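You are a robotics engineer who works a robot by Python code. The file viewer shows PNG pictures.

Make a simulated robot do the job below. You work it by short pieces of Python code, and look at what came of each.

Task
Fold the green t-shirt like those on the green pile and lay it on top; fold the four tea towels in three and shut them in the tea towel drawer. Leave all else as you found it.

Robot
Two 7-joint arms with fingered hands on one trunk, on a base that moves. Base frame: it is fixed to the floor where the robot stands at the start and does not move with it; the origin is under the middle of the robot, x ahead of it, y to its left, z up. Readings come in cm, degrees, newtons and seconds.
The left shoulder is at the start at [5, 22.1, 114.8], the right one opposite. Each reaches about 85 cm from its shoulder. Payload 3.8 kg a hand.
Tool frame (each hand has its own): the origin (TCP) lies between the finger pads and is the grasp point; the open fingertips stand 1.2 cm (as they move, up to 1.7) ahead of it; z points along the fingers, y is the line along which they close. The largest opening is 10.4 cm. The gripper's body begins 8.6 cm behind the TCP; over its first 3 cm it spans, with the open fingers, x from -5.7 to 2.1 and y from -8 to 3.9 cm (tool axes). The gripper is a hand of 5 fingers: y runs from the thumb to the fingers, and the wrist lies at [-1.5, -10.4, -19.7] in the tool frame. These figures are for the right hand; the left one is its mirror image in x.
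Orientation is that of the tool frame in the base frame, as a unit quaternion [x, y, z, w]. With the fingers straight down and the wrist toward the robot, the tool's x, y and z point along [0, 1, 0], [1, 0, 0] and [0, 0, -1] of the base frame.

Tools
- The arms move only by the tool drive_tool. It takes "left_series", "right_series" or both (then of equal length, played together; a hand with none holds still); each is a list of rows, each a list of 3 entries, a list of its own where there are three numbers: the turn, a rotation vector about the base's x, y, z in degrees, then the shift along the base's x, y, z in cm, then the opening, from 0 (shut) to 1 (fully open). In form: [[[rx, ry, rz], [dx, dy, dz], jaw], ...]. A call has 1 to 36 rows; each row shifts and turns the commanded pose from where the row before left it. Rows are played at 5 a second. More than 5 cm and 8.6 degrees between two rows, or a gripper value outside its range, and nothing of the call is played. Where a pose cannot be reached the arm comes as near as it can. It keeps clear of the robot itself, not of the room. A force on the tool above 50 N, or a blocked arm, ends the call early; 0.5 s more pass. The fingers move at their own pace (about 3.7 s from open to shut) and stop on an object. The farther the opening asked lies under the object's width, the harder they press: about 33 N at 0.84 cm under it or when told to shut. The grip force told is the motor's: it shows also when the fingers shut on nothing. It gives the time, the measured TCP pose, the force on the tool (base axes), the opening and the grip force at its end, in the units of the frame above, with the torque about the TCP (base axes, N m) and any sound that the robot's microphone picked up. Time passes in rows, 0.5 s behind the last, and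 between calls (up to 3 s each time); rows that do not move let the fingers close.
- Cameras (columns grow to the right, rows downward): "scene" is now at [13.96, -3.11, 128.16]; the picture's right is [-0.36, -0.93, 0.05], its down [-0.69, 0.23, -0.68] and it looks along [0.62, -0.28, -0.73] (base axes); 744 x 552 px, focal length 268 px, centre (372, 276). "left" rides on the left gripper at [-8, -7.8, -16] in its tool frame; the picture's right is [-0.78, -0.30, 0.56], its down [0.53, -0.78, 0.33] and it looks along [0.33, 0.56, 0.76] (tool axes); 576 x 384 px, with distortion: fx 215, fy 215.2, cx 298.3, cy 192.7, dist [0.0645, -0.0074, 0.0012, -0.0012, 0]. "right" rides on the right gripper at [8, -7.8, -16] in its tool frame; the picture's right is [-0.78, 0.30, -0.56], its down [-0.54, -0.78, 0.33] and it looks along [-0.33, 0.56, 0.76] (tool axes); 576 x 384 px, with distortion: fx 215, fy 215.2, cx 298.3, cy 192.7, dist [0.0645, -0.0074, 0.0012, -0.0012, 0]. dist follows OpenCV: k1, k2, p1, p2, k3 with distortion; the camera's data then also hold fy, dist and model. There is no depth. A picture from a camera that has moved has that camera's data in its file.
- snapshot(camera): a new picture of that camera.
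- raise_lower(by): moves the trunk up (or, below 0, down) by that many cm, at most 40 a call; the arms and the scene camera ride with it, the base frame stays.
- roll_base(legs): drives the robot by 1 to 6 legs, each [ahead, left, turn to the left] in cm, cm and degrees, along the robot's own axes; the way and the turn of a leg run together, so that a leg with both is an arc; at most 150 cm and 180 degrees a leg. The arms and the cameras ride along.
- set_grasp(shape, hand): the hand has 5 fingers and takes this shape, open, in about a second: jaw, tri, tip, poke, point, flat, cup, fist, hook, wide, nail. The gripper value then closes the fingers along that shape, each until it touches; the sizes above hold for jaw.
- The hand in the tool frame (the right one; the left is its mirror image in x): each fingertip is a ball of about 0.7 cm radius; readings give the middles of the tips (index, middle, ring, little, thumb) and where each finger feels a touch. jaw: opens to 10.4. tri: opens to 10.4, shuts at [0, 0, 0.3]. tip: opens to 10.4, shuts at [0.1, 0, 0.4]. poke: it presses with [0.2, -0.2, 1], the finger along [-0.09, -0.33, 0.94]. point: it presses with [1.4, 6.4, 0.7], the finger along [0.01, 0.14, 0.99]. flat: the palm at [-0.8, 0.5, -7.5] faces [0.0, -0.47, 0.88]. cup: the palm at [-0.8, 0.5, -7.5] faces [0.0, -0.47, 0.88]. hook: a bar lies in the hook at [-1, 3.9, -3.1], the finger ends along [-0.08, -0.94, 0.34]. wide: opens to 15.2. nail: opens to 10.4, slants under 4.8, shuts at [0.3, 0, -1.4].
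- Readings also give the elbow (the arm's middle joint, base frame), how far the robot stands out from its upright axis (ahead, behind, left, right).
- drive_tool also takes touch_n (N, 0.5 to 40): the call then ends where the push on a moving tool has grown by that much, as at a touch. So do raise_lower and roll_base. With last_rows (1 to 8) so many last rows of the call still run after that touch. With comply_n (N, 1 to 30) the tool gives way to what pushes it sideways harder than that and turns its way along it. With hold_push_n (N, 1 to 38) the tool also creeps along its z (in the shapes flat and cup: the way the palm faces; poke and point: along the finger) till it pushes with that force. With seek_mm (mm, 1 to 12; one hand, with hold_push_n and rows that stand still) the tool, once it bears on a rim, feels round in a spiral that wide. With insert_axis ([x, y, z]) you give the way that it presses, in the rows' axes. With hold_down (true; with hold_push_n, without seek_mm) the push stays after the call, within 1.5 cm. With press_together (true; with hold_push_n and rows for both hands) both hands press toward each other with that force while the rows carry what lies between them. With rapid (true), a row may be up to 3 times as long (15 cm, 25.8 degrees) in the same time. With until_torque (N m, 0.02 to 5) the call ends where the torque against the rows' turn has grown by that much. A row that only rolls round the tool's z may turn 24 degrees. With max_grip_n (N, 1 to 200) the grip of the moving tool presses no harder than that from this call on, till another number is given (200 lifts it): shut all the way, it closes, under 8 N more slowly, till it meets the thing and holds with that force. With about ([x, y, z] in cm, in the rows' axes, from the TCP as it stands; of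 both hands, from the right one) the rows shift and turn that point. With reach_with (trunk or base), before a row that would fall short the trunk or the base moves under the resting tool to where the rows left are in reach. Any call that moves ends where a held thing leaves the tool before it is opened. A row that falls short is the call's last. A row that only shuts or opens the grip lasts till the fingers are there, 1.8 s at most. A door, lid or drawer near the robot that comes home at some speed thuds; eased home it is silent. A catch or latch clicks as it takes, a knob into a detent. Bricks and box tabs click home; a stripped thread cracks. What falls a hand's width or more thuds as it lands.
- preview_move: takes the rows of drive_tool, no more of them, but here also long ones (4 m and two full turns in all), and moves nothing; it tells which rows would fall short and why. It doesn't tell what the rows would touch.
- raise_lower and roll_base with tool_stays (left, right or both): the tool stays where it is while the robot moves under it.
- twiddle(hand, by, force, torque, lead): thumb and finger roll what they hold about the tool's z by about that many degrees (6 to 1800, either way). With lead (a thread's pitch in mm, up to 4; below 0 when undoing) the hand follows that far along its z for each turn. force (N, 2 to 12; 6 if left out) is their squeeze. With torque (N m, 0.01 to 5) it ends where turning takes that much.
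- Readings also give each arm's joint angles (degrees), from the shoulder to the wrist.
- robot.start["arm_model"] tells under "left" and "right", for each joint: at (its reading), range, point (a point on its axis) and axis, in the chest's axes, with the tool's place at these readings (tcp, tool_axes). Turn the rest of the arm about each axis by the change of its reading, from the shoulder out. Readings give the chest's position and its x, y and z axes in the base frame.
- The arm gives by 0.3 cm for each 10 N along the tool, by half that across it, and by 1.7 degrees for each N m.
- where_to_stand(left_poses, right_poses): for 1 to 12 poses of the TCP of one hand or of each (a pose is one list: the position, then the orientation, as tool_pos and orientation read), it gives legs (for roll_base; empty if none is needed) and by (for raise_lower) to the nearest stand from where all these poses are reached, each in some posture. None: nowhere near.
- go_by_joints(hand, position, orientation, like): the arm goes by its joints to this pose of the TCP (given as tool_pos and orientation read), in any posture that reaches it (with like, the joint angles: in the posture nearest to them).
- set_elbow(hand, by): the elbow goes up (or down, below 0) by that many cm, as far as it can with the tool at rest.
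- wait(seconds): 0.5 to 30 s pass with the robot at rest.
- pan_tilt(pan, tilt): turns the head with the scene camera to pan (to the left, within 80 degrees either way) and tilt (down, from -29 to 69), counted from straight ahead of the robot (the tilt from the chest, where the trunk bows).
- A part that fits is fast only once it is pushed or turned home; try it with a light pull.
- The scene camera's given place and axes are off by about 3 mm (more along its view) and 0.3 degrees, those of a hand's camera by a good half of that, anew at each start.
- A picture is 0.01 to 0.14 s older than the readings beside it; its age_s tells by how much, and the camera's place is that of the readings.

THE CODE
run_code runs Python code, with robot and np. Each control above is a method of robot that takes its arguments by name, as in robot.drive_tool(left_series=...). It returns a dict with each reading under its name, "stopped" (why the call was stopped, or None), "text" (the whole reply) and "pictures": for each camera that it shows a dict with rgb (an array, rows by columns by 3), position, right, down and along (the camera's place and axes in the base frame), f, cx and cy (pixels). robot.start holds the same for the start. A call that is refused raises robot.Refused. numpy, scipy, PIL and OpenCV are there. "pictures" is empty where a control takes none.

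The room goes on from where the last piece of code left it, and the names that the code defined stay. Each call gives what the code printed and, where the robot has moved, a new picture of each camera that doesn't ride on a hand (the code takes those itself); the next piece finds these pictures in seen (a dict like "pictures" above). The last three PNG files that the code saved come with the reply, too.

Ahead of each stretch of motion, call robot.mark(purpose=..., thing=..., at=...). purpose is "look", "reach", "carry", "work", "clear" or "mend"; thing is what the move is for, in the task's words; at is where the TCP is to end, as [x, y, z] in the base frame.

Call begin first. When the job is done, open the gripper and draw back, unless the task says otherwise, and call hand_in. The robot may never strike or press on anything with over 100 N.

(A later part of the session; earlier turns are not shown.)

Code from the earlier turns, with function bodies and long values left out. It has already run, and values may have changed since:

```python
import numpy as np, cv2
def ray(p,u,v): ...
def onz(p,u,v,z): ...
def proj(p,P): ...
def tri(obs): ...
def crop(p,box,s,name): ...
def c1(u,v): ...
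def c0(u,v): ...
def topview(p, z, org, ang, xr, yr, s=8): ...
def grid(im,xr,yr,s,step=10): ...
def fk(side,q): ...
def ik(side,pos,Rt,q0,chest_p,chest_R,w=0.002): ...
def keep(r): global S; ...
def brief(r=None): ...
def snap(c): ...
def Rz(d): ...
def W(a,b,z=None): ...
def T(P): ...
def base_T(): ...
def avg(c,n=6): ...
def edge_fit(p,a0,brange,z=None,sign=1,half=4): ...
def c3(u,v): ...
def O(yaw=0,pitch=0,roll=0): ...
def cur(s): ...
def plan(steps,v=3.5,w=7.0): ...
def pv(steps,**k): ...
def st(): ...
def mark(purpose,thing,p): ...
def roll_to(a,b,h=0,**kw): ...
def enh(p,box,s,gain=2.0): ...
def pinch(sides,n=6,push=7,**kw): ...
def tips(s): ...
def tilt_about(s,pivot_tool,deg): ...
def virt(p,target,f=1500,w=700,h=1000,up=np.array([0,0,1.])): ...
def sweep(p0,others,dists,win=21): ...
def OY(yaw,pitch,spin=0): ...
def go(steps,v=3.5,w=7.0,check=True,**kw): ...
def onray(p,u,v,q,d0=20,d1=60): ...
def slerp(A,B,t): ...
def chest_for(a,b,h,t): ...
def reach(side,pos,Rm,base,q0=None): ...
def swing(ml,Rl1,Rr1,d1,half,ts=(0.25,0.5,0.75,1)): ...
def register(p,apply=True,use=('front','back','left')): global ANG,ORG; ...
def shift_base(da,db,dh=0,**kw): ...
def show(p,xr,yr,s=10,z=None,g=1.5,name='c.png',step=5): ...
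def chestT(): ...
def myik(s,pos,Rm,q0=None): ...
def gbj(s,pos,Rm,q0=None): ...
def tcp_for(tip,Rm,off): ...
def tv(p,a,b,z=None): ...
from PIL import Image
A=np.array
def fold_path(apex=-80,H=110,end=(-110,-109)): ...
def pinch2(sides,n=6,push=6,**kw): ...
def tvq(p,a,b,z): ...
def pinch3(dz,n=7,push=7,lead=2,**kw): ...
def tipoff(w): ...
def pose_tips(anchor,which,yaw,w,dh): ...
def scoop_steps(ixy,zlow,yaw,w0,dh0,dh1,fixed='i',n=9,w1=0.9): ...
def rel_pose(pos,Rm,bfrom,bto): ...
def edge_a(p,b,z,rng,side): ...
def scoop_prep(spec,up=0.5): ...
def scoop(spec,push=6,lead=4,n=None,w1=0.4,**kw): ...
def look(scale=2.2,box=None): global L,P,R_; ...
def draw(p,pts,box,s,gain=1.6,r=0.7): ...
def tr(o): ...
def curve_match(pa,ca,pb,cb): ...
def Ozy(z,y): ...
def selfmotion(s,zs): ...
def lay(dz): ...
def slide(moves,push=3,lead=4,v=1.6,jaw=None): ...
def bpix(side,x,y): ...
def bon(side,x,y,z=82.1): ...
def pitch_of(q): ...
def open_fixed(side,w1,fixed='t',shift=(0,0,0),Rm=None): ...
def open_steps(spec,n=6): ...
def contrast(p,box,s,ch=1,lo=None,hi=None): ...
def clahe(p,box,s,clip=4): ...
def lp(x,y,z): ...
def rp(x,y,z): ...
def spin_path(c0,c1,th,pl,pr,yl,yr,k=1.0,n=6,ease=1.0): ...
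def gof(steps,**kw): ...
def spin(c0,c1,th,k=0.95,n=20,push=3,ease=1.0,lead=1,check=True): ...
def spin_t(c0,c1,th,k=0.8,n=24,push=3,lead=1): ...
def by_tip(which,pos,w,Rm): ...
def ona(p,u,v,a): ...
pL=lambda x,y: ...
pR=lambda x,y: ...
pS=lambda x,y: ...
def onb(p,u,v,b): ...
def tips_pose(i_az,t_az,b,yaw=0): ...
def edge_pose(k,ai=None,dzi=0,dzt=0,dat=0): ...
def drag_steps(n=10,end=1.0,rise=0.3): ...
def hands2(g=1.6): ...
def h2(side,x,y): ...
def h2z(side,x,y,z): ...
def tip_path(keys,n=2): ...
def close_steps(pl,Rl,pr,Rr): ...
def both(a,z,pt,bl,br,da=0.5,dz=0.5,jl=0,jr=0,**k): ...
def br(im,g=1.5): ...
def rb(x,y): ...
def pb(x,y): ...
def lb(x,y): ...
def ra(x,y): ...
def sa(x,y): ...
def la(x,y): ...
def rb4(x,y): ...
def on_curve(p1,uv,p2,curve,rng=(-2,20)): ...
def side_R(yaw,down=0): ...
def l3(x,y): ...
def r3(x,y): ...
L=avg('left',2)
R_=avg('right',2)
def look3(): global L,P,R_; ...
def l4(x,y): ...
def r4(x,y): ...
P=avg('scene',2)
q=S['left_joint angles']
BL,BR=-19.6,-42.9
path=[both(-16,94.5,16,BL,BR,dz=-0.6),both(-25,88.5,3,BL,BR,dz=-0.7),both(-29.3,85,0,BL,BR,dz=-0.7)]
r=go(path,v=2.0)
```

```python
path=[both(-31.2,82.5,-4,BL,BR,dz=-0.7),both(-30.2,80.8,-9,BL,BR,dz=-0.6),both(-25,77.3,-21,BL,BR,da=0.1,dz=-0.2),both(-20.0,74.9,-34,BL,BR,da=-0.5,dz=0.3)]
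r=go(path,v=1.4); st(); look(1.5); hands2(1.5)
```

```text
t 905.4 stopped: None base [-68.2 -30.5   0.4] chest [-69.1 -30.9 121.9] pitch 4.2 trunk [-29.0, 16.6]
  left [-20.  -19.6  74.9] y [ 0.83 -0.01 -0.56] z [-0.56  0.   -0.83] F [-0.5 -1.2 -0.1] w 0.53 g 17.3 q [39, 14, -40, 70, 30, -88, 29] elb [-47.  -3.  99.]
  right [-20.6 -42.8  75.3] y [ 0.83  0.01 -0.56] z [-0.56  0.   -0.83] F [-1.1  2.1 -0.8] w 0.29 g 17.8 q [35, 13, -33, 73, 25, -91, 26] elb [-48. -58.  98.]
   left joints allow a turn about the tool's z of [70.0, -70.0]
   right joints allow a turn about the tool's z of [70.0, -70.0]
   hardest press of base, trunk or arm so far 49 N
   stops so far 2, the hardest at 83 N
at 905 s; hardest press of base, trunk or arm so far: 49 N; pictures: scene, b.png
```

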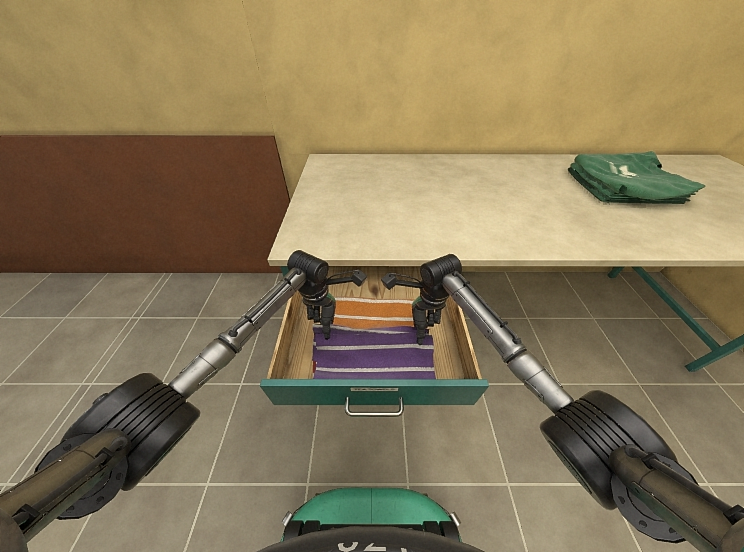

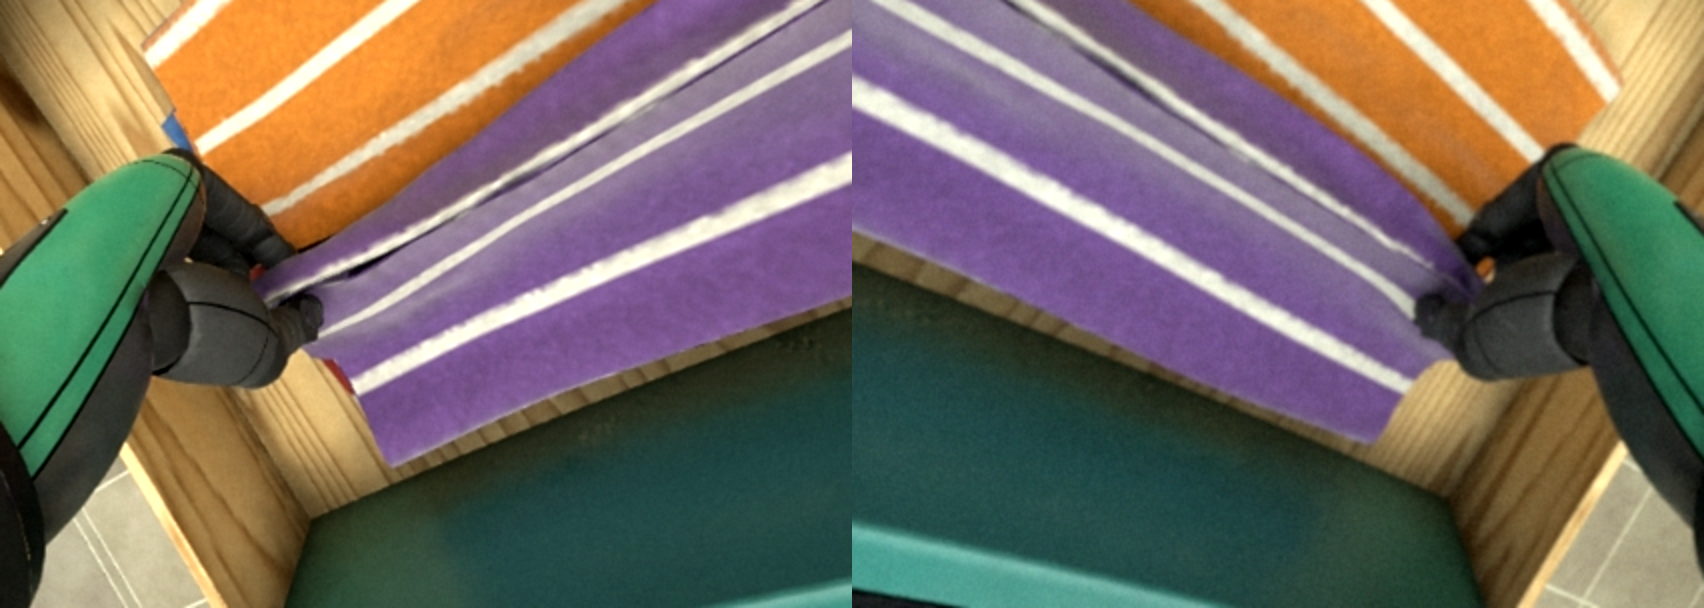

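```python
mark('clear','purple tea towel',(-15,BL,76))
s1=open_steps({'left':(6.5,'t',(0.8,0,1.3),OY(0,-10)),'right':(6.8,'t',(0.8,0,1.3),OY(0,-10))},7)
print(s1[-1]['l'][0].round(1),s1[-1]['r'][0].round(1))
r=go(s1); st(); print(tips('left')[[0,4]].round(1),tips('right')[[0,4]].round(1)); look(1.5); hands2(1.5)
```

```text
[-15.2 -19.5  75.8] [-16.  -42.7  76.2]
t 907.3 stopped: None base [-68.2 -30.5   0.4] chest [-69.  -30.9 121.9] pitch 4.2 trunk [-29.0, 16.6]
  left [-15.2 -19.4  75.8] y [ 0.99  0.   -0.17] z [-0.17  0.   -0.99] F [-0.7 -0.  -0.3] w 6.08 g 0.1 q [32, 20, -41, 83, 16, -71, 37] elb [-50.  -1.  98.]
  right [-16.  -42.7  76.2] y [ 0.99 -0.   -0.17] z [-0.17  0.   -0.99] F [-1.6  1.2 -0.5] w 6.29 g 0.0 q [28, 19, -36, 86, 14, -73, 34] elb [-51. -61.  97.]
   left joints allow a turn about the tool's z of [90.0, -90.0]
   right joints allow a turn about the tool's z of [90.0, -100.0]
   hardest press of base, trunk or arm so far 49 N
   stops so far 2, the hardest at 83 N
[[-11.6 -19.4  74.7]
 [-19.1 -19.5  76.1]] [[-12.2 -42.8  75.1]
 [-20.  -42.7  76.6]]
at 907 s; hardest press of base, trunk or arm so far: 49 N; pictures: scene, b.png
```

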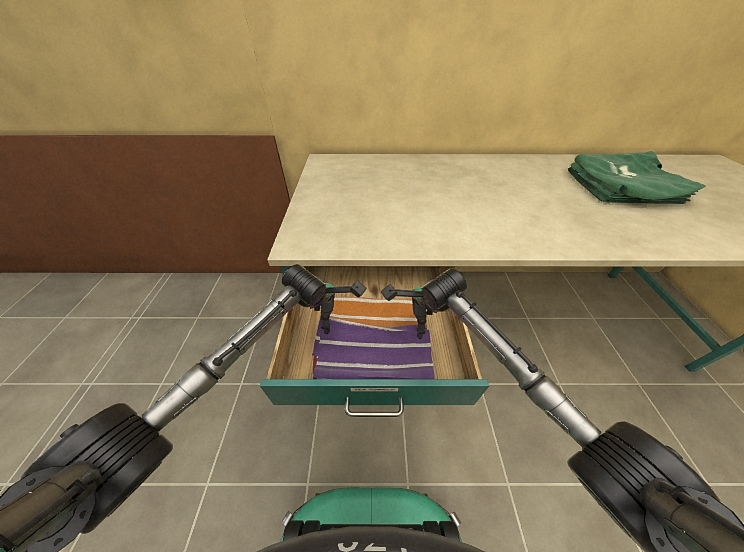

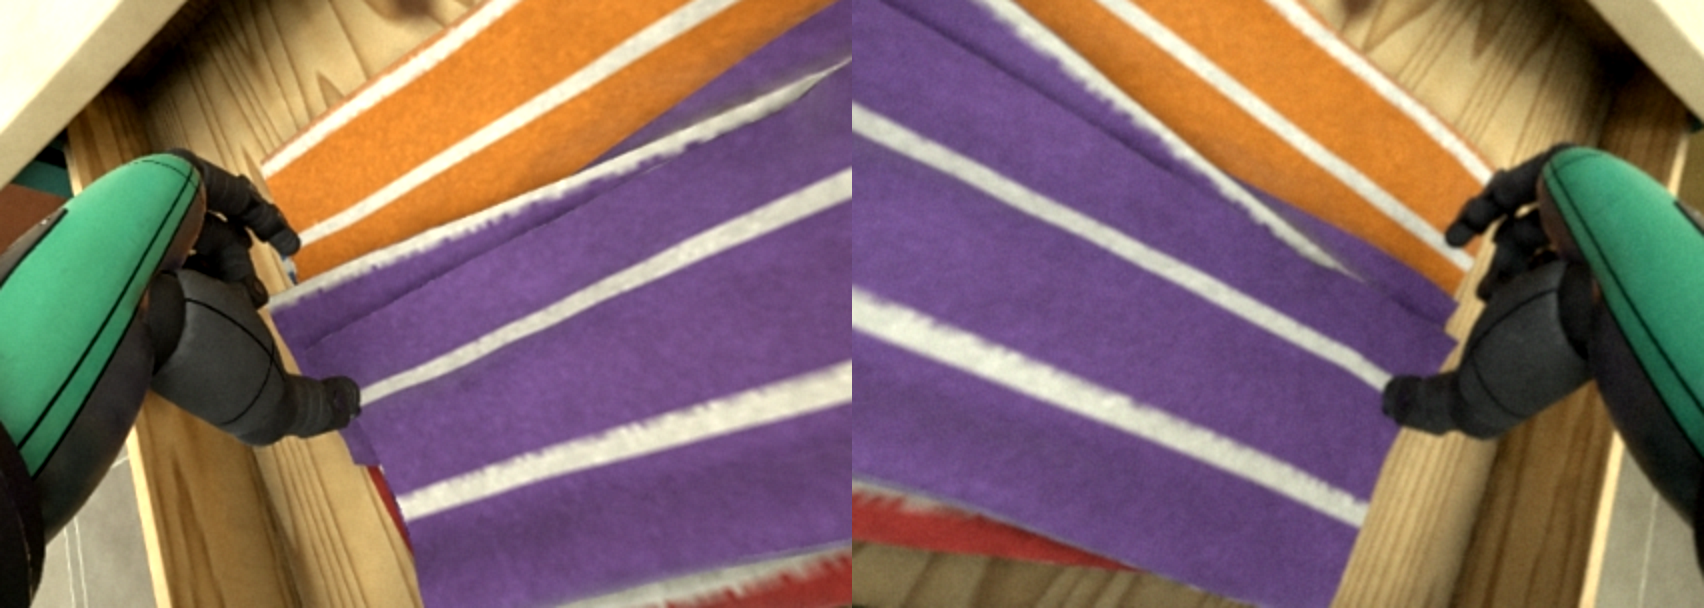

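```python
edge=[h2('r',*p)[1:] for p in ((985,0),(1100,85),(1200,158),(1300,235),(1365,278))]
for p in ((450,225),(600,170),(720,120),(830,70)): print(on_curve(L,h2('l',*p)[1:],R_,edge,rng=(-25,-8)))
print(tr([h2('l',690,116+16),h2('r',1210,172)]))
q=S['left_joint angles']; print(q)
for base,p,pt in (((-68.2,-30.5,0,6),(-30,-19.5,85),-5),((-68.2,-30.5,0,6),(-38.5,-19.5,82),-5),((-68.2,-30.5,0,6),(-38,-19.5,75),0),((-68.2,-30.5,0,6),(-30,-19.5,74),18),((-68.2,-30.5,0,6),(-22,-19.5,73),36),((-68.2,-30.5,0,6),(-15,-19.5,72.5),50),((-54,-30.5,0,6),(-1,-19.5,72.5),50),((-54,-30.5,0,6),(2,-19.5,72),56)):
    o=reach('left',A(p),OY(0,pt),base,q); q=o[0]; print(p,pt,o)
```

```text
(np.float64(2.8), array([ -8.3, -24.8,  50.3]))
(np.float64(5.9), array([ -9.4, -38.3,  44.5]))
(np.float64(7.2), array([-15.7, -36.4,  70.8]))
(np.float64(6.8), array([-17.1, -36.1,  77. ]))
(array([-17. , -32.6,  78.6]), 0.2)
[31.9, 19.8, -40.7, 83.2, 16.0, -71.2, 36.9]
(-30, -19.5, 85) -5 ([13, 34, -39, 130, 9, -90, 49], np.float64(0.0), [-59.0, 6.0, 97.0], [-39.0, -18.0, 106.0])
(-38.5, -19.5, 82) -5 ([0, 41, -44, 139, -2, -86, 57], np.float64(0.0), [-65.0, 9.0, 98.0], [-47.0, -18.0, 103.0])
(-38, -19.5, 75) 0 ([-4, 41, -48, 128, -14, -71, 64], np.float64(0.0), [-67.0, 9.0, 98.0], [-48.0, -18.0, 95.0])
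(-30, -19.5, 74) 18 ([-1, 37, -49, 116, -34, -57, 74], np.float64(0.0), [-66.0, 8.0, 96.0], [-46.0, -18.0, 90.0])
(-22, -19.5, 73) 36 ([6, 31, -52, 97, -62, -48, 98], np.float64(0.0), [-62.0, 5.0, 95.0], [-42.0, -18.0, 83.0])
(-15, -19.5, 72.5) 50 ([18, 24, -59, 75, -83, -51, 123], np.float64(0.0), [-57.0, 1.0, 95.0], [-37.0, -18.0, 77.0])
(-1, -19.5, 72.5) 50 ([18, 25, -59, 75, -83, -51, 123], np.float64(0.0), [-43.0, 1.0, 95.0], [-23.0, -18.0, 77.0])
(2, -19.5, 72) 56 ([24, 19, -63, 60, -92, -55, 136], np.float64(0.0), [-40.0, -1.0, 95.0], [-20.0, -18.0, 74.0])
at 907 s; hardest press of base, trunk or arm so far: 49 N; pictures: none, as the robot has not moved
```

```python
print(cur('left'),cur('right'),base_T())
```

```text
(array([-15.23554547, -19.44138903,  75.79      ]), array([[-0.00238436,  0.98509768, -0.1719793 ],
       [ 0.99999347,  0.00281605,  0.0022662 ],
       [ 0.00271673, -0.17197277, -0.98509796]])) (array([-15.96463118, -42.72778922,  76.21      ]), array([[ 0.00188747,  0.98508086, -0.17208178],
       [ 0.99999546, -0.00145524,  0.00263791],
       [ 0.00234814, -0.17208598, -0.98507913]])) [-68.2491087  -30.46924077   0.37111198]
at 907 s; hardest press of base, trunk or arm so far: 49 N; pictures: none, as the robot has not moved
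```

```python
print(S['left_width'],S['right_width'])
jl=S['left_width']/10.4; jr=S['right_width']/10.4
steps=[dict(l=(A([-15.4,-19.4,80]),OY(0,-10),jl),r=(A([-16.1,-42.7,80.4]),OY(0,-10),jr),v=2.0),
       dict(l=(A([-18,-19.4,86]),OY(0,-8),jl),r=(A([-18,-44,87]),OY(0,-6),jr)),
       dict(l=(A([-30,-19.5,87]),OY(0,-5),jl*0.6),r=(A([-27,-52,93]),OY(0,5),jr))]
print(pv(steps))
```

```text
6.08 6.29
9 rows: every row is in reach
left fingertips at the last pose, as now bent (base frame): [[35.1, -28.0, 86.3], [31.3, -26.8, 91.7], [31.2, -25.2, 92.5], [31.2, -24.1, 93.1], [27.2, -27.4, 87.0]]
right fingertips at the last pose, as now bent (base frame): [[35.9, -60.6, 92.9], [31.0, -61.1, 97.6], [30.5, -62.7, 98.5], [30.3, -63.9, 99.0], [27.9, -60.0, 92.3]]
every row is in reach
left fingertips at the last pose, as now bent (base frame): [[35.1, -28.0, 86.3], [31.3, -26.8, 91.7], [31.2, -25.2, 92.5], [31.2, -24.1, 93.1], [27.2, -27.4, 87.0]]
right fingertips at the last pose, as now bent (base frame): [[35.9, -60.6, 92.9], [31.0, -61.1, 97.6], [30.5, -62.7, 98.5], [30.3, -63.9, 99.0], [27.9, -60.0, 92.3]]
at 907 s; hardest press of base, trunk or arm so far: 49 N; pictures: scene
```

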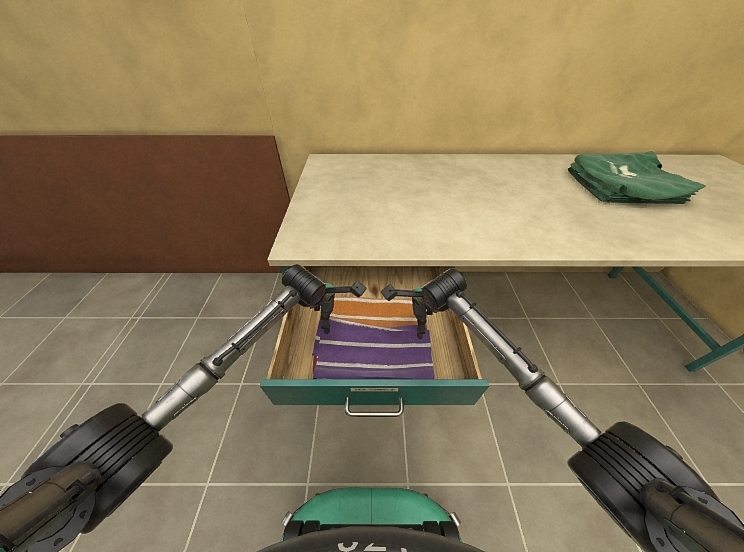

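```python
mark('clear','tea towels',(-30,-19.5,87))
go(steps); st(); look(1.5); hands2(1.2)
show(P,(-36,20),(-60,0),14,z=70.5,g=1.1)
```

```text
t 910.3 stopped: None base [-68.2 -30.5   0.4] chest [-69.  -30.9 121.9] pitch 4.2 trunk [-29.0, 16.6]
  left [-29.9 -19.5  87. ] y [ 1.    0.   -0.08] z [-0.08 -0.01 -1.  ] F [-0.1 -0.  -0.1] w 3.6 g 0.0 q [16, 36, -39, 131, 12, -91, 51] elb [-58.   7.  98.]
  right [-27.  -52.   92.9] y [ 1.   -0.    0.09] z [ 0.09 -0.   -1.  ] F [-1.3  0.8 -0.6] w 6.27 g 0.1 q [2, 44, -12, 139, 20, -82, 39] elb [-63. -73. 100.]
   left joints allow a turn about the tool's z of [240.0, -50.0]
   right joints allow a turn about the tool's z of [80.0, -230.0]
   hardest press of base, trunk or arm so far 49 N
   stops so far 2, the hardest at 83 N
at 910 s; hardest press of base, trunk or arm so far: 49 N; pictures: scene, b.png, c.png
```

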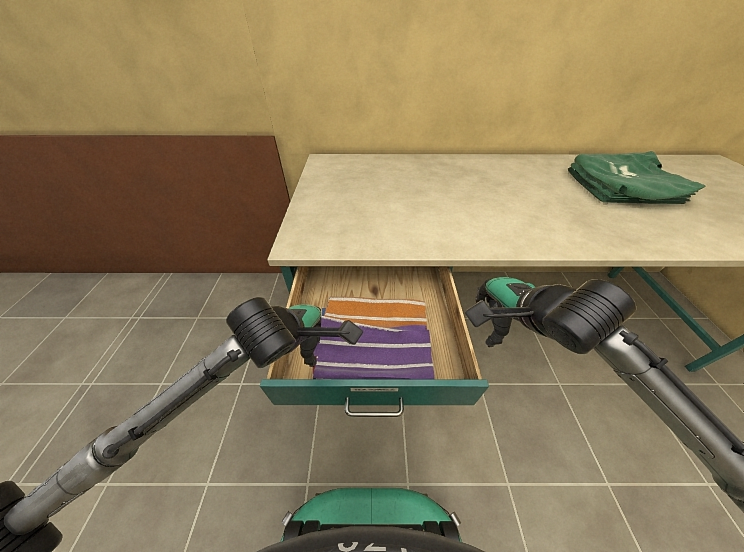

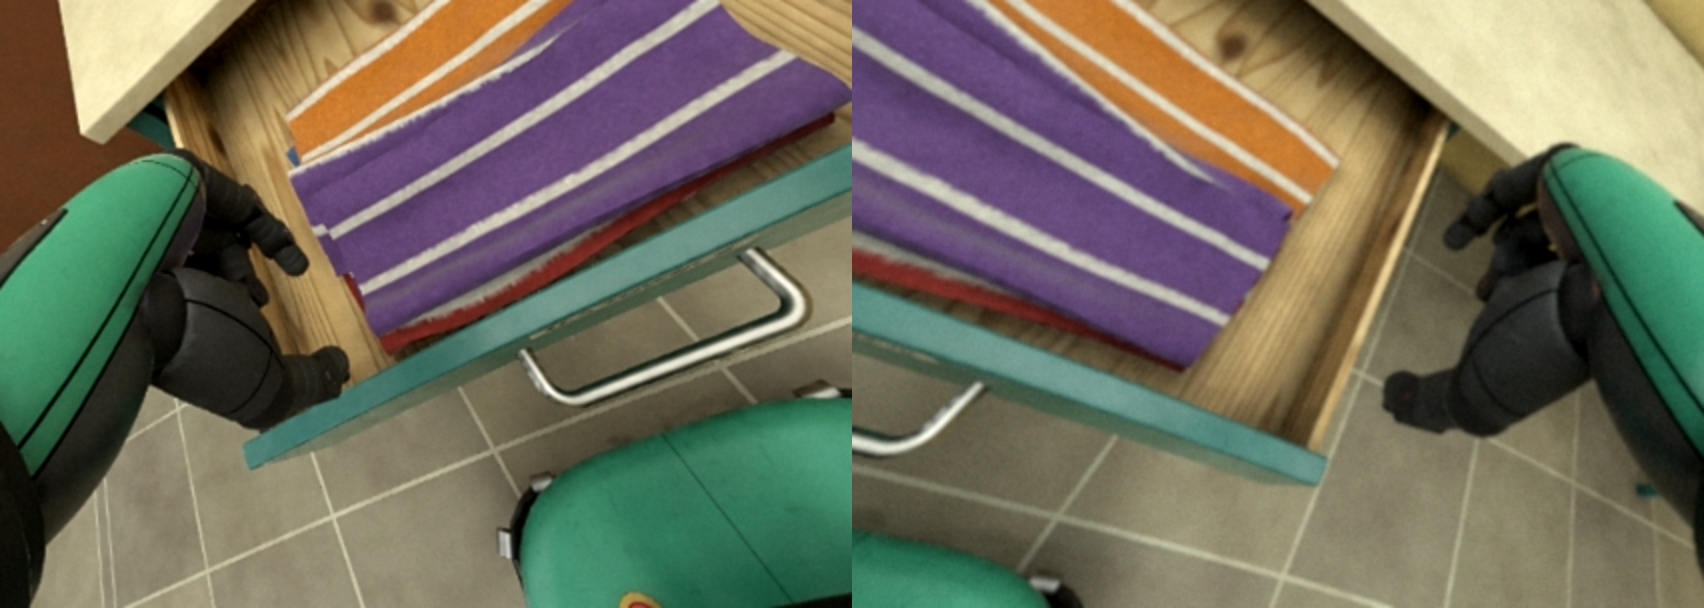

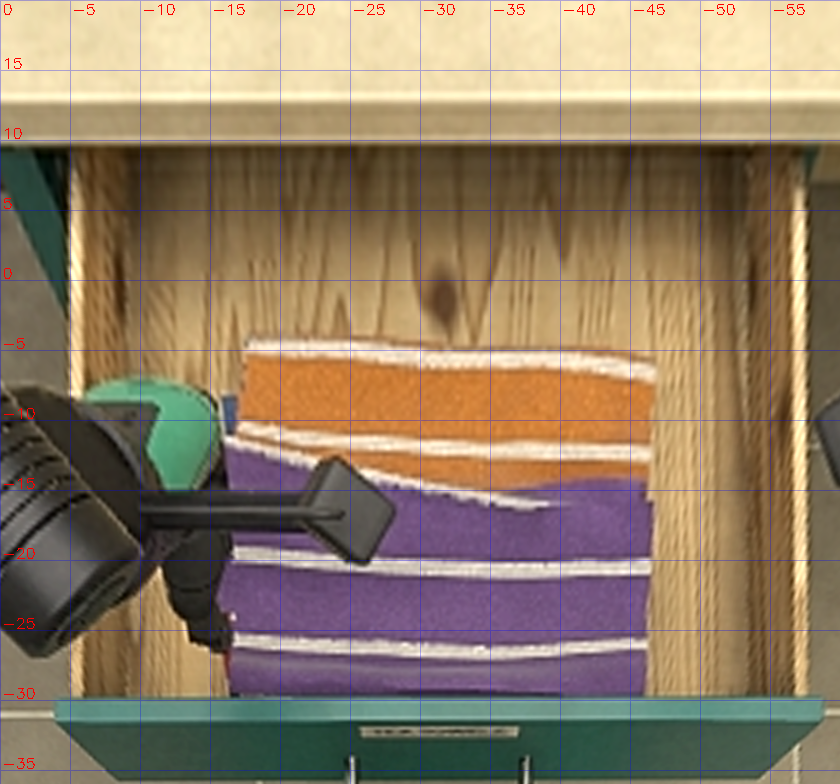

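```python
a1=enh(L,(230,30,576,280),3,1.2); a2=enh(R_,(0,30,346,280),3,1.2)
Image.fromarray(a1).save('a.png'); Image.fromarray(a2).save('b.png')
Image.fromarray(enh(P,(290,285,450,395),7,1.1)).save('c.png')
```

```text
at 910 s; hardest press of base, trunk or arm so far: 49 N; pictures: a.png, b.png, c.png
```

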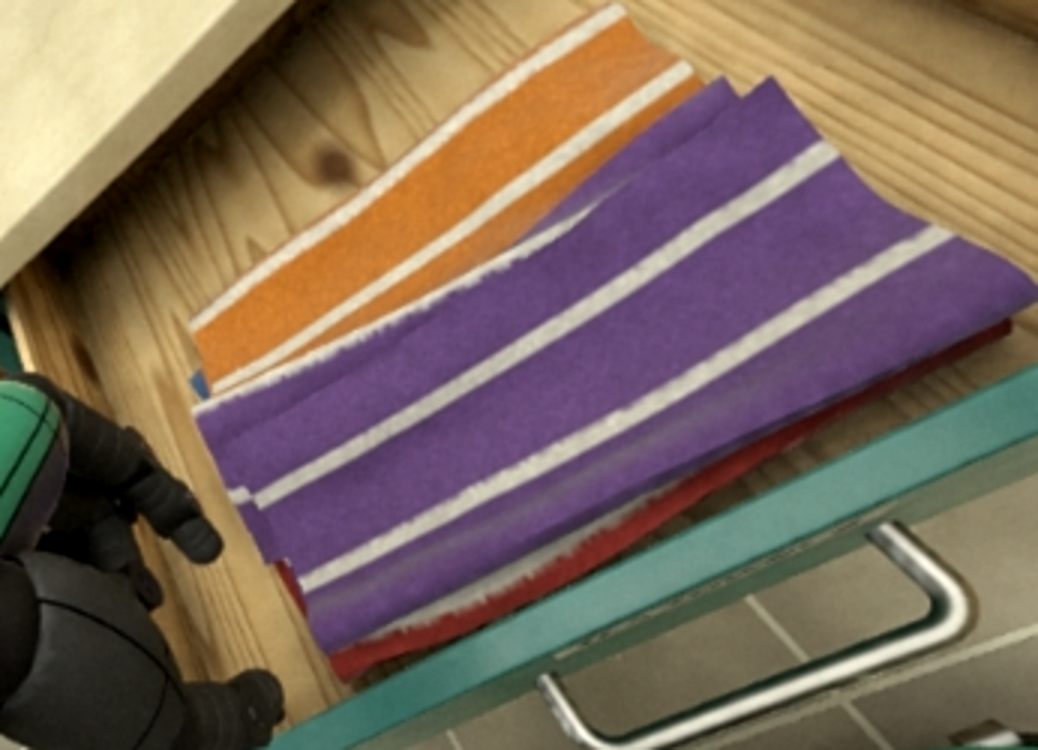

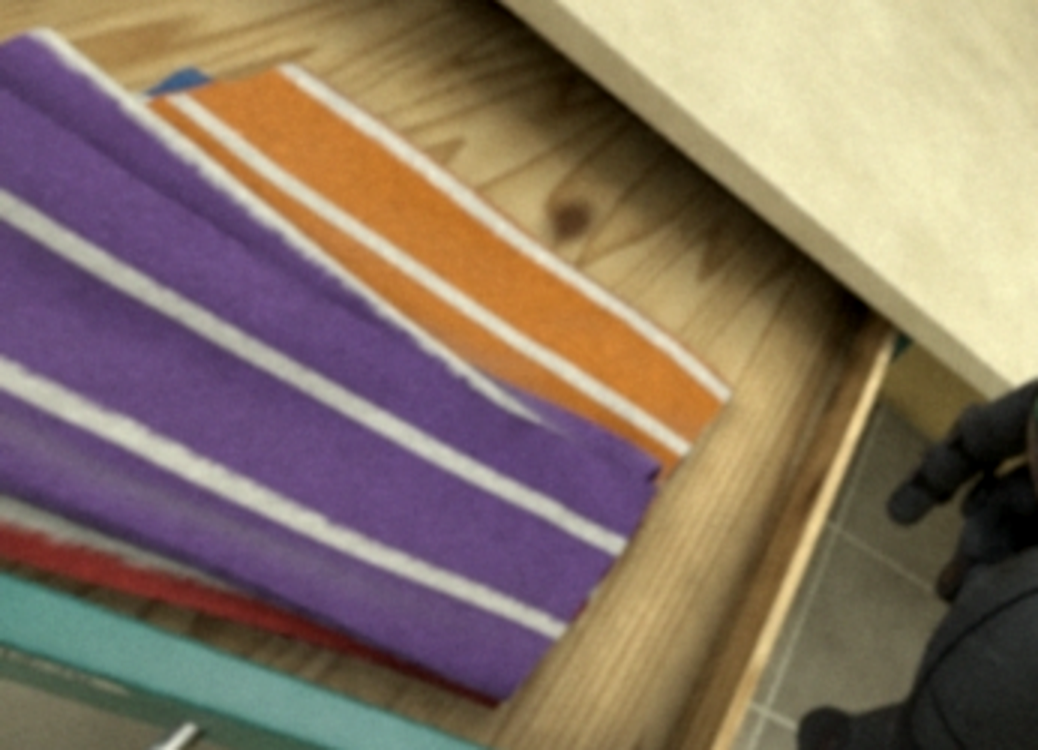

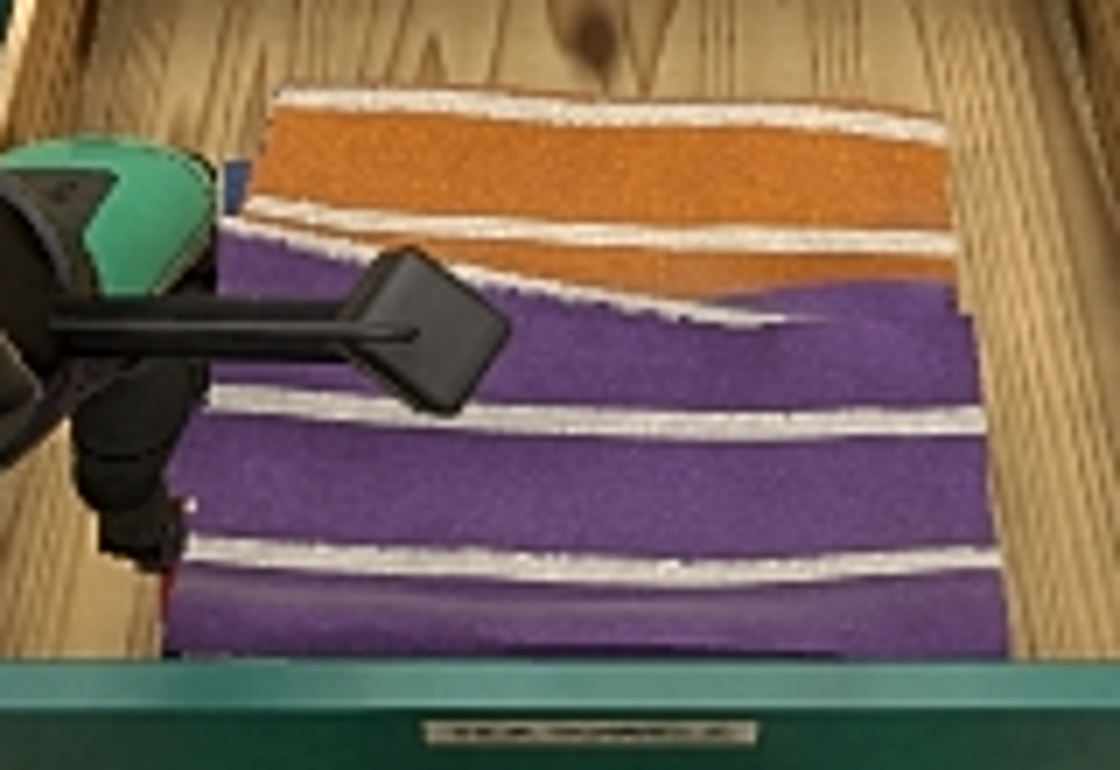

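```python
fl=lambda x,y:(L,230+x/3,30+y/3); fr=lambda x,y:(R_,x/3,30+y/3); fp=lambda x,y:(P,290+x/7,285+y/7)
pts={'purple far-left':(fl(194,407),fr(40,30),fp(220,218)),
'purple far-right low':(fl(722,77),fr(660,463),fp(952,285)),
'purple far-right top':(fl(772,77),fr(655,483),fp(972,316)),
'stripe1 right':(fl(830,148),fr(624,548),fp(984,418)),
'stripe2 right':(fl(948,231),fr(563,630),fp(998,558)),
'white tip':(fl(600,203),fr(540,420),fp(790,319)),
'orange far-left':(fl(190,325),fr(286,65),fp(276,92)),
'orange far-right':(fl(620,6),fr(731,398),fp(946,128)),
'orange stripe right':(fl(688,66),fr(688,450),fp(954,244)),
'knot':(fl(333,165),fr(572,217),fp(590,35))}
for k,v in pts.items(): print(k,tr(list(v)),tr(list(v[:2])))
print('stripe1 left',tr([fl(256,500),fp(210,396)]),'stripe2 left',tr([fl(302,585),fp(186,546)]))
```

```text
purple far-left (array([-13.6, -16.8,  74.7]), 0.62) (array([-13.1, -16.6,  74.6]), 0.37)
purple far-right low (array([-14. , -45.6,  71.2]), 0.74) (array([-13.8, -45.4,  71.4]), 0.28)
purple far-right top (array([-16.1, -46. ,  72.1]), 0.74) (array([-15.9, -45.8,  72.5]), 0.38)
stripe1 right (array([-19. , -46.7,  69.1]), 0.56) (array([-18.9, -46.5,  69.7]), 0.24)
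stripe2 right (array([-24.8, -46.3,  69.2]), 0.6) (array([-24.8, -46.1,  70. ]), 0.29)
white tip (array([-15.8, -39. ,  71.4]), 0.7) (array([-15.6, -38.9,  71.5]), 0.39)
orange far-left (array([ -2.7, -17.1,  69.2]), 0.7) (array([ -1.9, -16.8,  68.6]), 0.43)
orange far-right (array([ -4. , -47.3,  68.4]), 0.56) (array([ -3.6, -47.3,  68.2]), 0.29)
orange stripe right (array([-10.3, -46.7,  68.5]), 0.63) (array([-10. , -46.6,  68.7]), 0.32)
knot (array([  2. , -31.3,  67.7]), 0.78) (array([  3. , -31.2,  67.1]), 0.49)
stripe1 left (array([-18.8, -16.4,  69.8]), 0.28) stripe2 left (array([-23.5, -15.6,  66.3]), 0.13)
at 910 s; hardest press of base, trunk or arm so far: 49 N; pictures: none, as the robot has not moved
```

```python
L1,R1,P1=L,R_,P
mark('reach','tea towel drawer',(-38.3,-19.5,75))
steps=[dict(l=(A([-36,-19.5,85.5]),OY(0,-5),0.25),v=2.5),dict(l=(A([-39.2,-19.5,82]),OY(0,-4),0.15),v=2.0),dict(l=(A([-38.6,-19.5,75.5]),OY(0,0),0.0),v=1.6)]
print(pv(steps))
```

```text
11 rows: every row is in reach
left fingertips at the last pose, as now bent (base frame): [[25.1, -27.2, 75.1], [22.3, -26.1, 80.2], [22.1, -24.5, 81.0], [22.1, -23.4, 81.7], [20.0, -26.9, 75.2]]
every row is in reach
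left fingertips at the last pose, as now bent (base frame): [[25.1, -27.2, 75.1], [22.3, -26.1, 80.2], [22.1, -24.5, 81.0], [22.1, -23.4, 81.7], [20.0, -26.9, 75.2]]
at 910 s; hardest press of base, trunk or arm so far: 49 N; pictures: scene
```

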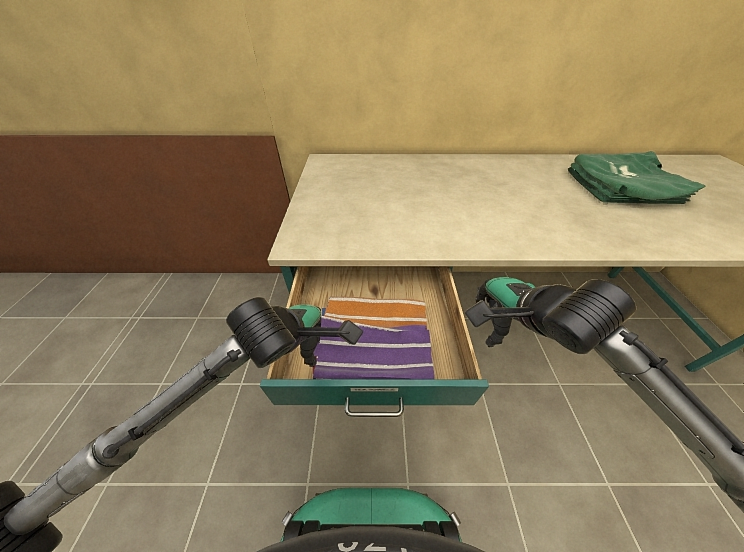

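```python
go(steps,touch_n=8); st(); look(1.5)
Image.fromarray(enh(L,(150,0,576,280),3,1.2)).save('a.png')
Image.fromarray(enh(P,(290,285,450,395),7,1.1)).save('c.png')
print(T(L['position']),T(L1['position']),T(R_['position']),T(P['position']))
```

```text
t 917.8 stopped: None base [-68.2 -30.5   0.4] chest [-69.1 -30.9 121.9] pitch 4.2 trunk [-29.0, 16.6]
  left [-38.6 -19.5  75.5] y [ 1.   -0.   -0.01] z [-0.01 -0.   -1.  ] F [-0.2  0.2  0. ] w 0.0 g 3.0 q [-4, 44, -50, 129, -13, -71, 65] elb [-66.  10.  99.]
  right [-27.1 -52.   92.9] y [ 1.   -0.    0.09] z [ 0.09 -0.   -1.  ] F [-1.4  0.8 -0.8] w 6.27 g 0.1 q [2, 44, -12, 138, 20, -82, 39] elb [-63. -73. 100.]
   left joints allow a turn about the tool's z of [290.0, -80.0]
   hardest press of base, trunk or arm so far 49 N
   stops so far 2, the hardest at 83 N
[-46.30299833 -27.34188729  91.55      ] [-36.30638031 -27.37967721 103.59      ] [-36.27962344 -43.93757817 108.15      ] [-56.68363893 -30.86925188 135.16      ]
at 918 s; hardest press of base, trunk or arm so far: 49 N; pictures: scene, b.png, a.png, c.png
```

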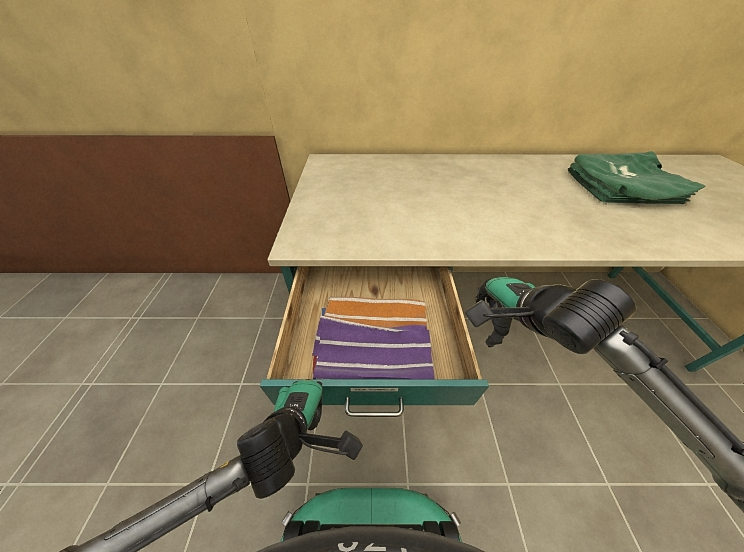

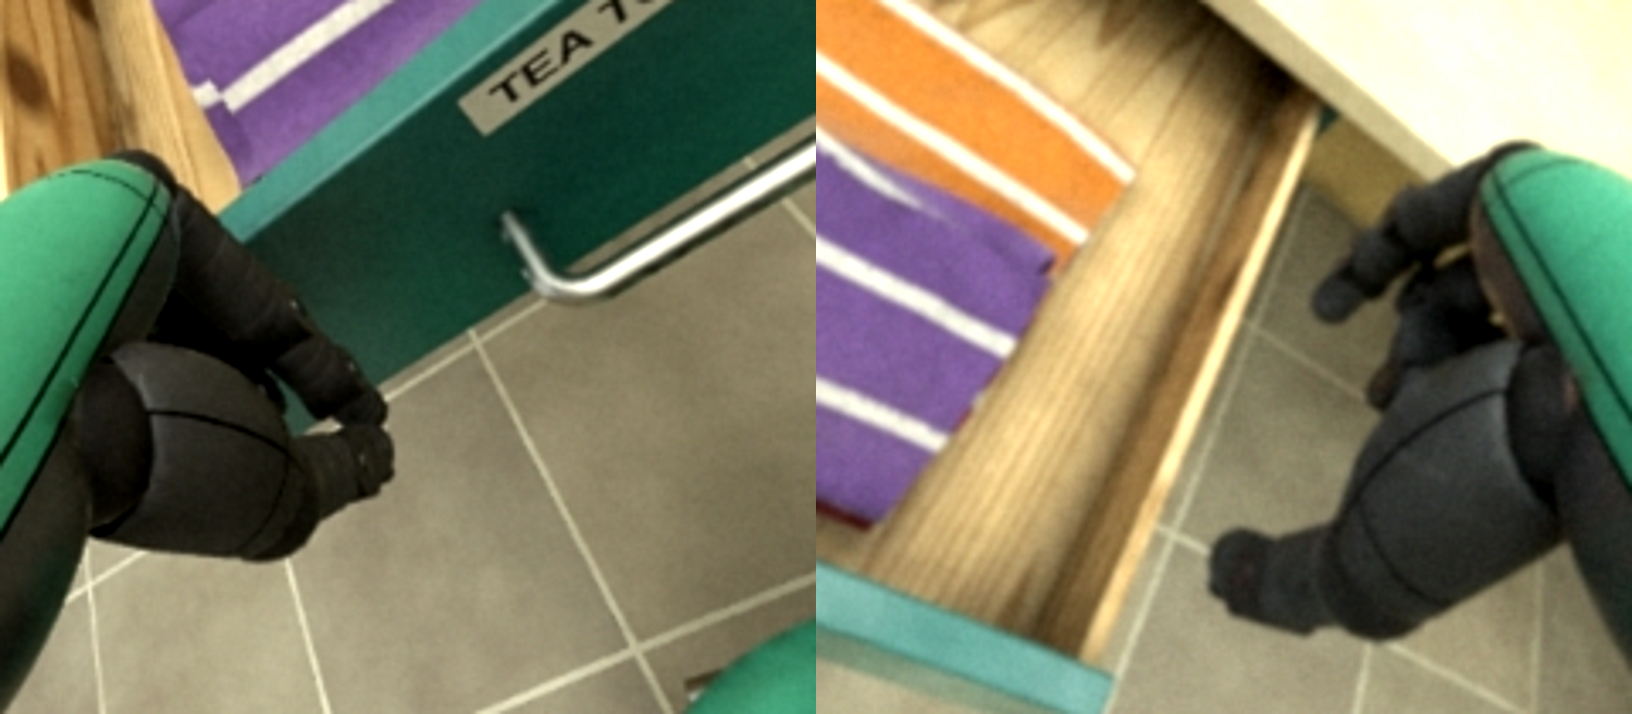

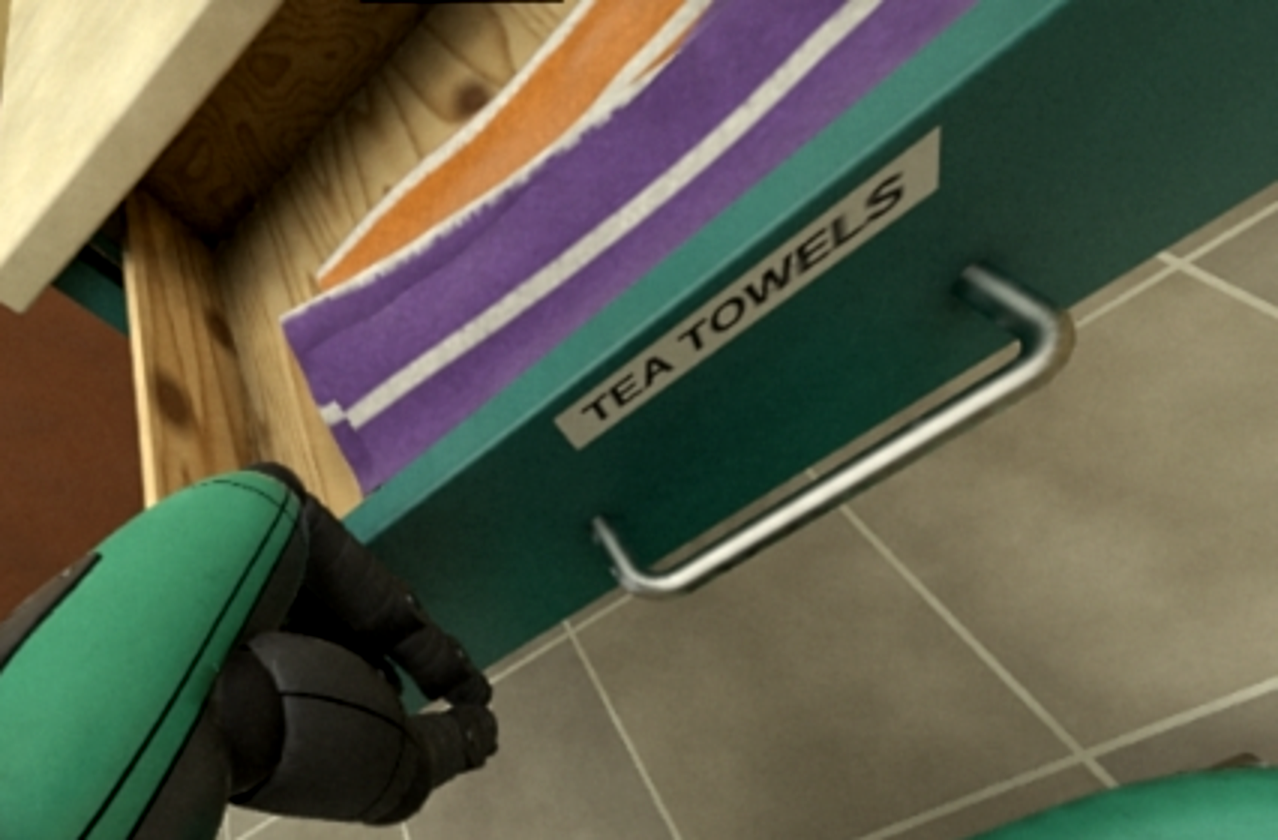

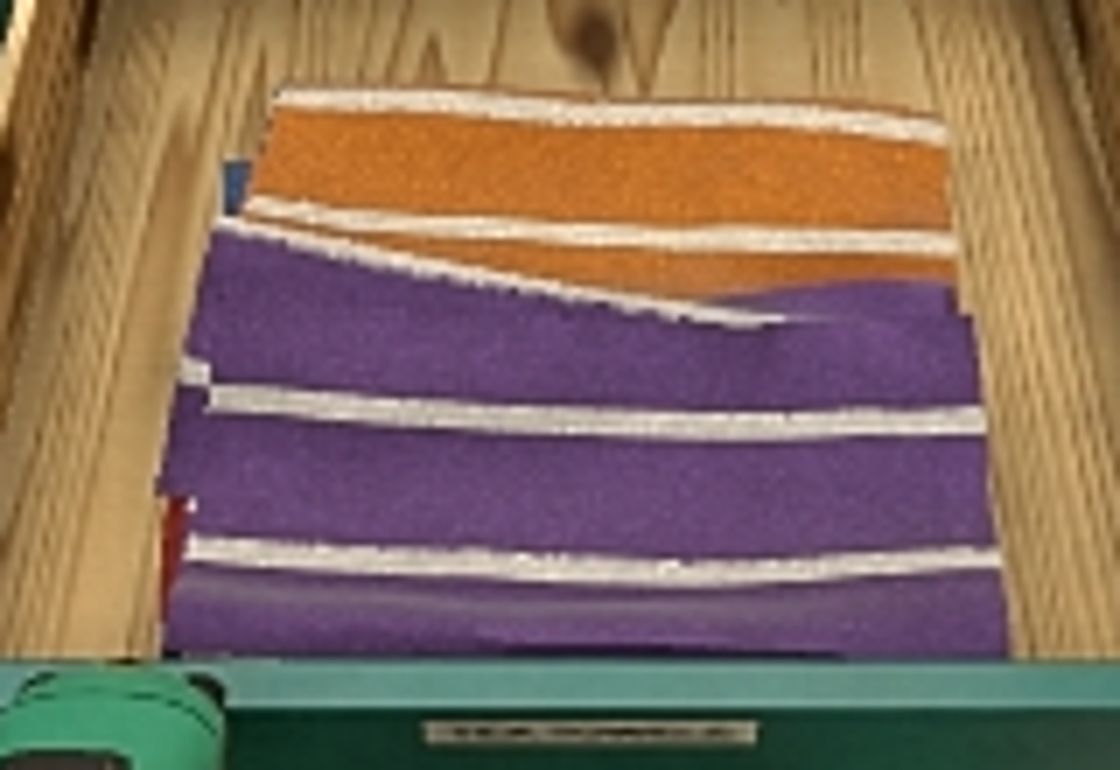

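```python
fl1=lambda x,y:(L1,230+x/3,30+y/3); fl2=lambda x,y:(L,150+x/3,y/3)
print('far-left',tr([fl1(194,407),fl2(281,316)]),tr([fl1(194,407),fl2(281,316),(R1,40/3,40)]))
print('stripe1 left',tr([fl1(256,500),fl2(349,419)]))
print('stripe1 low left',tr([fl1(231,496),fl2(323,415)]))
print('orange far-left',tr([fl1(190,325),fl2(315,274)]))
print('knot',tr([fl1(333,165),fl2(472,98)]))
def curve_tri(p1,pts1,p2,curve):
    c=np.array(curve,float); out=[]
    for uv in pts1:
        best=None
        for z in np.arange(64,80,0.05):
            X=onz(p1,*uv,z); q=np.ravel(proj(p2,X))[:2]
            dd=min(np.linalg.norm(q-(c[i]+(c[i+1]-c[i])*np.clip((q-c[i])@(c[i+1]-c[i])/((c[i+1]-c[i])@(c[i+1]-c[i])),0,1))) for i in range(len(c)-1))
            if best is None or dd<best[0]: best=(round(dd,1),T(X).round(1))
        out.append(best)
    return out
s1_1=[fl1(*q)[1:] for q in [(256,500),(350,447),(450,393),(550,332),(650,265),(720,215)]]
s1_2=[fl2(*q)[1:] for q in [(349,419),(430,362),(530,292),(620,225),(720,140),(790,72),(865,3)]]
for o in curve_tri(L1,s1_1,L,s1_2): print('stripe1',o)
e_1=[fl1(*q)[1:] for q in [(196,407),(280,370),(360,332),(440,292),(520,250),(580,214)]]
e_2=[fl2(*q)[1:] for q in [(281,316),(350,283),(430,240),(500,188),(580,125),(630,92),(680,48)]]
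for o in curve_tri(L1,e_1,L,e_2): print('edge',o)
```

```text
far-left (array([-13.4, -16.6,  74.3]), 0.1) (array([-12.8, -16.3,  74.1]), 0.4)
stripe1 left (array([-19. , -16.5,  70.8]), 0.06)
stripe1 low left (array([-18.2, -15.5,  71.5]), 0.03)
orange far-left (array([ -3.4, -17.1,  69.5]), 0.12)
knot (array([  1.6, -31.2,  67.7]), 0.01)
stripe1 (np.float64(0.1), array([-19. , -16.6,  70.8]))
stripe1 (np.float64(0.0), array([-19.1, -22.8,  70.1]))
stripe1 (np.float64(0.0), array([-19.4, -28.7,  69.7]))
stripe1 (np.float64(0.0), array([-19.3, -34.2,  69.3]))
stripe1 (np.float64(0.0), array([-19.2, -39.2,  69.3]))
stripe1 (np.float64(0.0), array([-18.9, -42.4,  69.3]))
edge (np.float64(0.0), array([-13.4, -16.8,  74.2]))
edge (np.float64(0.0), array([-13.8, -21.9,  72.8]))
edge (np.float64(0.0), array([-14.3, -26.7,  72. ]))
edge (np.float64(0.0), array([-15.2, -31.1,  72. ]))
edge (np.float64(0.0), array([-15.7, -35.2,  71.6]))
edge (np.float64(2.0), array([-15.8, -38. ,  71.4]))
at 918 s; hardest press of base, trunk or arm so far: 49 N; pictures: none, as the robot has not moved
```

```python
import os,glob,time
for k,v in list(globals().items()):
    if isinstance(v,dict) and 'rgb' in v: print(k,v['rgb'].shape,T(v['position']).round(1))
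print(sorted([(os.path.getmtime(f),f) for f in glob.glob('*')])[-20:])
```

```text
P0 (552, 744, 3) [-48.9   3.8 128.2]
P1 (552, 744, 3) [-56.7 -30.9 135.2]
L0 (384, 576, 3) [-33.6  -3.7  97.7]
R0 (384, 576, 3) [   3.2 -170.7   99. ]
P2 (552, 744, 3) [ -12.1 -135.6  139.1]
L1 (384, 576, 3) [-36.3 -27.4 103.6]
R1 (384, 576, 3) [-36.3 -43.9 108.1]
P3 (552, 744, 3) [-24.  -92.3 148.3]
L2 (384, 576, 3) [  5.7 -73.8 125.9]
R2 (384, 576, 3) [   3.3 -113.8  126. ]
L3 (384, 576, 3) [ 19.9 -91.9 119.2]
P4 (552, 744, 3) [-14.8 -87.4 148.3]
R3 (384, 576, 3) [  12.7 -108.6  125.9]
L4 (384, 576, 3) [  10.6 -109.8   98.6]
R4 (384, 576, 3) [   4.  -117.9  120. ]
P5 (552, 744, 3) [-13.2 -87.5 151.7]
L5 (384, 576, 3) [ 10.3 -95.5 178.7]
R5 (384, 576, 3) [  -3.8 -113.2  119.8]
PA (552, 744, 3) [-15.1 -81.9 151. ]
PB (552, 744, 3) [-14.8 -91.9 151. ]
VA (1000, 600, 3) [-15.1 -81.9 151. ]
VB (1000, 600, 3) [-14.8 -91.9 151. ]
VC (1000, 600, 3) [-13.2 -87.5 151.7]
V0 (560, 330, 3) [-15.1 -81.9 151. ]
PB2 (552, 744, 3) [-14.8 -91.9 151. ]
VB2 (1000, 600, 3) [-14.8 -91.9 151. ]
VA2 (1000, 600, 3) [-15. -81. 151.]
VB3 (1000, 600, 3) [-14.8 -92.8 151. ]
R6 (384, 576, 3) [  5.9 -78.9 109.8]
P6 (552, 744, 3) [-13.6 -87.5 150.6]
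V6 (900, 900, 3) [-13.6 -87.5 150.6]
P (552, 744, 3) [-56.7 -30.9 135.2]
P7 (552, 744, 3) [-13.1 -87.5 151.9]
L7 (384, 576, 3) [ 11.7 -63.7 163.4]
R7 (384, 576, 3) [   9.8 -108.9  163.3]
P8 (552, 744, 3) [-20.8 -27.8 149.6]
L8 (384, 576, 3) [ 33.7 -38.1 161.8]
R8 (384, 576, 3) [ -5.1 -33.3 164.7]
P9 (552, 744, 3) [-15.7 -89.4 127.7]
L9 (384, 576, 3) [ 19.3 -56.5 117.4]
R9 (384, 576, 3) [   5.6 -105.2  113.8]
P10 (552, 744, 3) [ -7.3 -82.  127.3]
P11 (552, 744, 3) [ -7.2 -82.  127.3]
L12 (384, 576, 3) [-10.3 -52.3 101.8]
R12 (384, 576, 3) [ -19.3 -123.3   86.8]
P12 (552, 744, 3) [-14.  -81.9 144.6]
P12b (552, 744, 3) [-13.9 -81.9 144.4]
R_ (384, 576, 3) [-36.3 -43.9 108.2]
P13 (552, 744, 3) [-13.9 -81.8 144.5]
L13 (384, 576, 3) [ 20.5 -67.8 112. ]
R13 (384, 576, 3) [   8.6 -121.2  113. ]
P14 (552, 744, 3) [ -7.9 -82.  130.1]
L14 (384, 576, 3) [ 39.2 -77.9 107.9]
R14 (384, 576, 3) [  32.6 -106.8  108.9]
L (384, 576, 3) [-46.3 -27.3  91.6]
Pfold (552, 744, 3) [-11.  -81.9 139.2]
Ppile (552, 744, 3) [ -12.6 -111.9  139.1]
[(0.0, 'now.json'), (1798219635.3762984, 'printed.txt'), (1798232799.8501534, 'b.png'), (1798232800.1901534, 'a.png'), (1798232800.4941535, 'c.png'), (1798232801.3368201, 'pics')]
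at 918 s; hardest press of base, trunk or arm so far: 49 N; pictures: none, as the robot has not moved
```

```python
fs=sorted(glob.glob('pics/*'),key=os.path.getmtime); print(len(fs)); print(fs[-12:])
```

```text
4482
['pics/1083_left.png', 'pics/2193_scene.json', 'pics/1801_right.png', 'pics/1060_left.json', 'pics/445_scene.png', 'pics/2460_scene.json', 'pics/2266_right.png', 'pics/1159_left.png', 'pics/2010_scene.json', 'pics/1979_right.png', 'pics/2699_left.json', 'pics/238_right.png']
at 918 s; hardest press of base, trunk or arm so far: 49 N; pictures: none, as the robot has not moved
```

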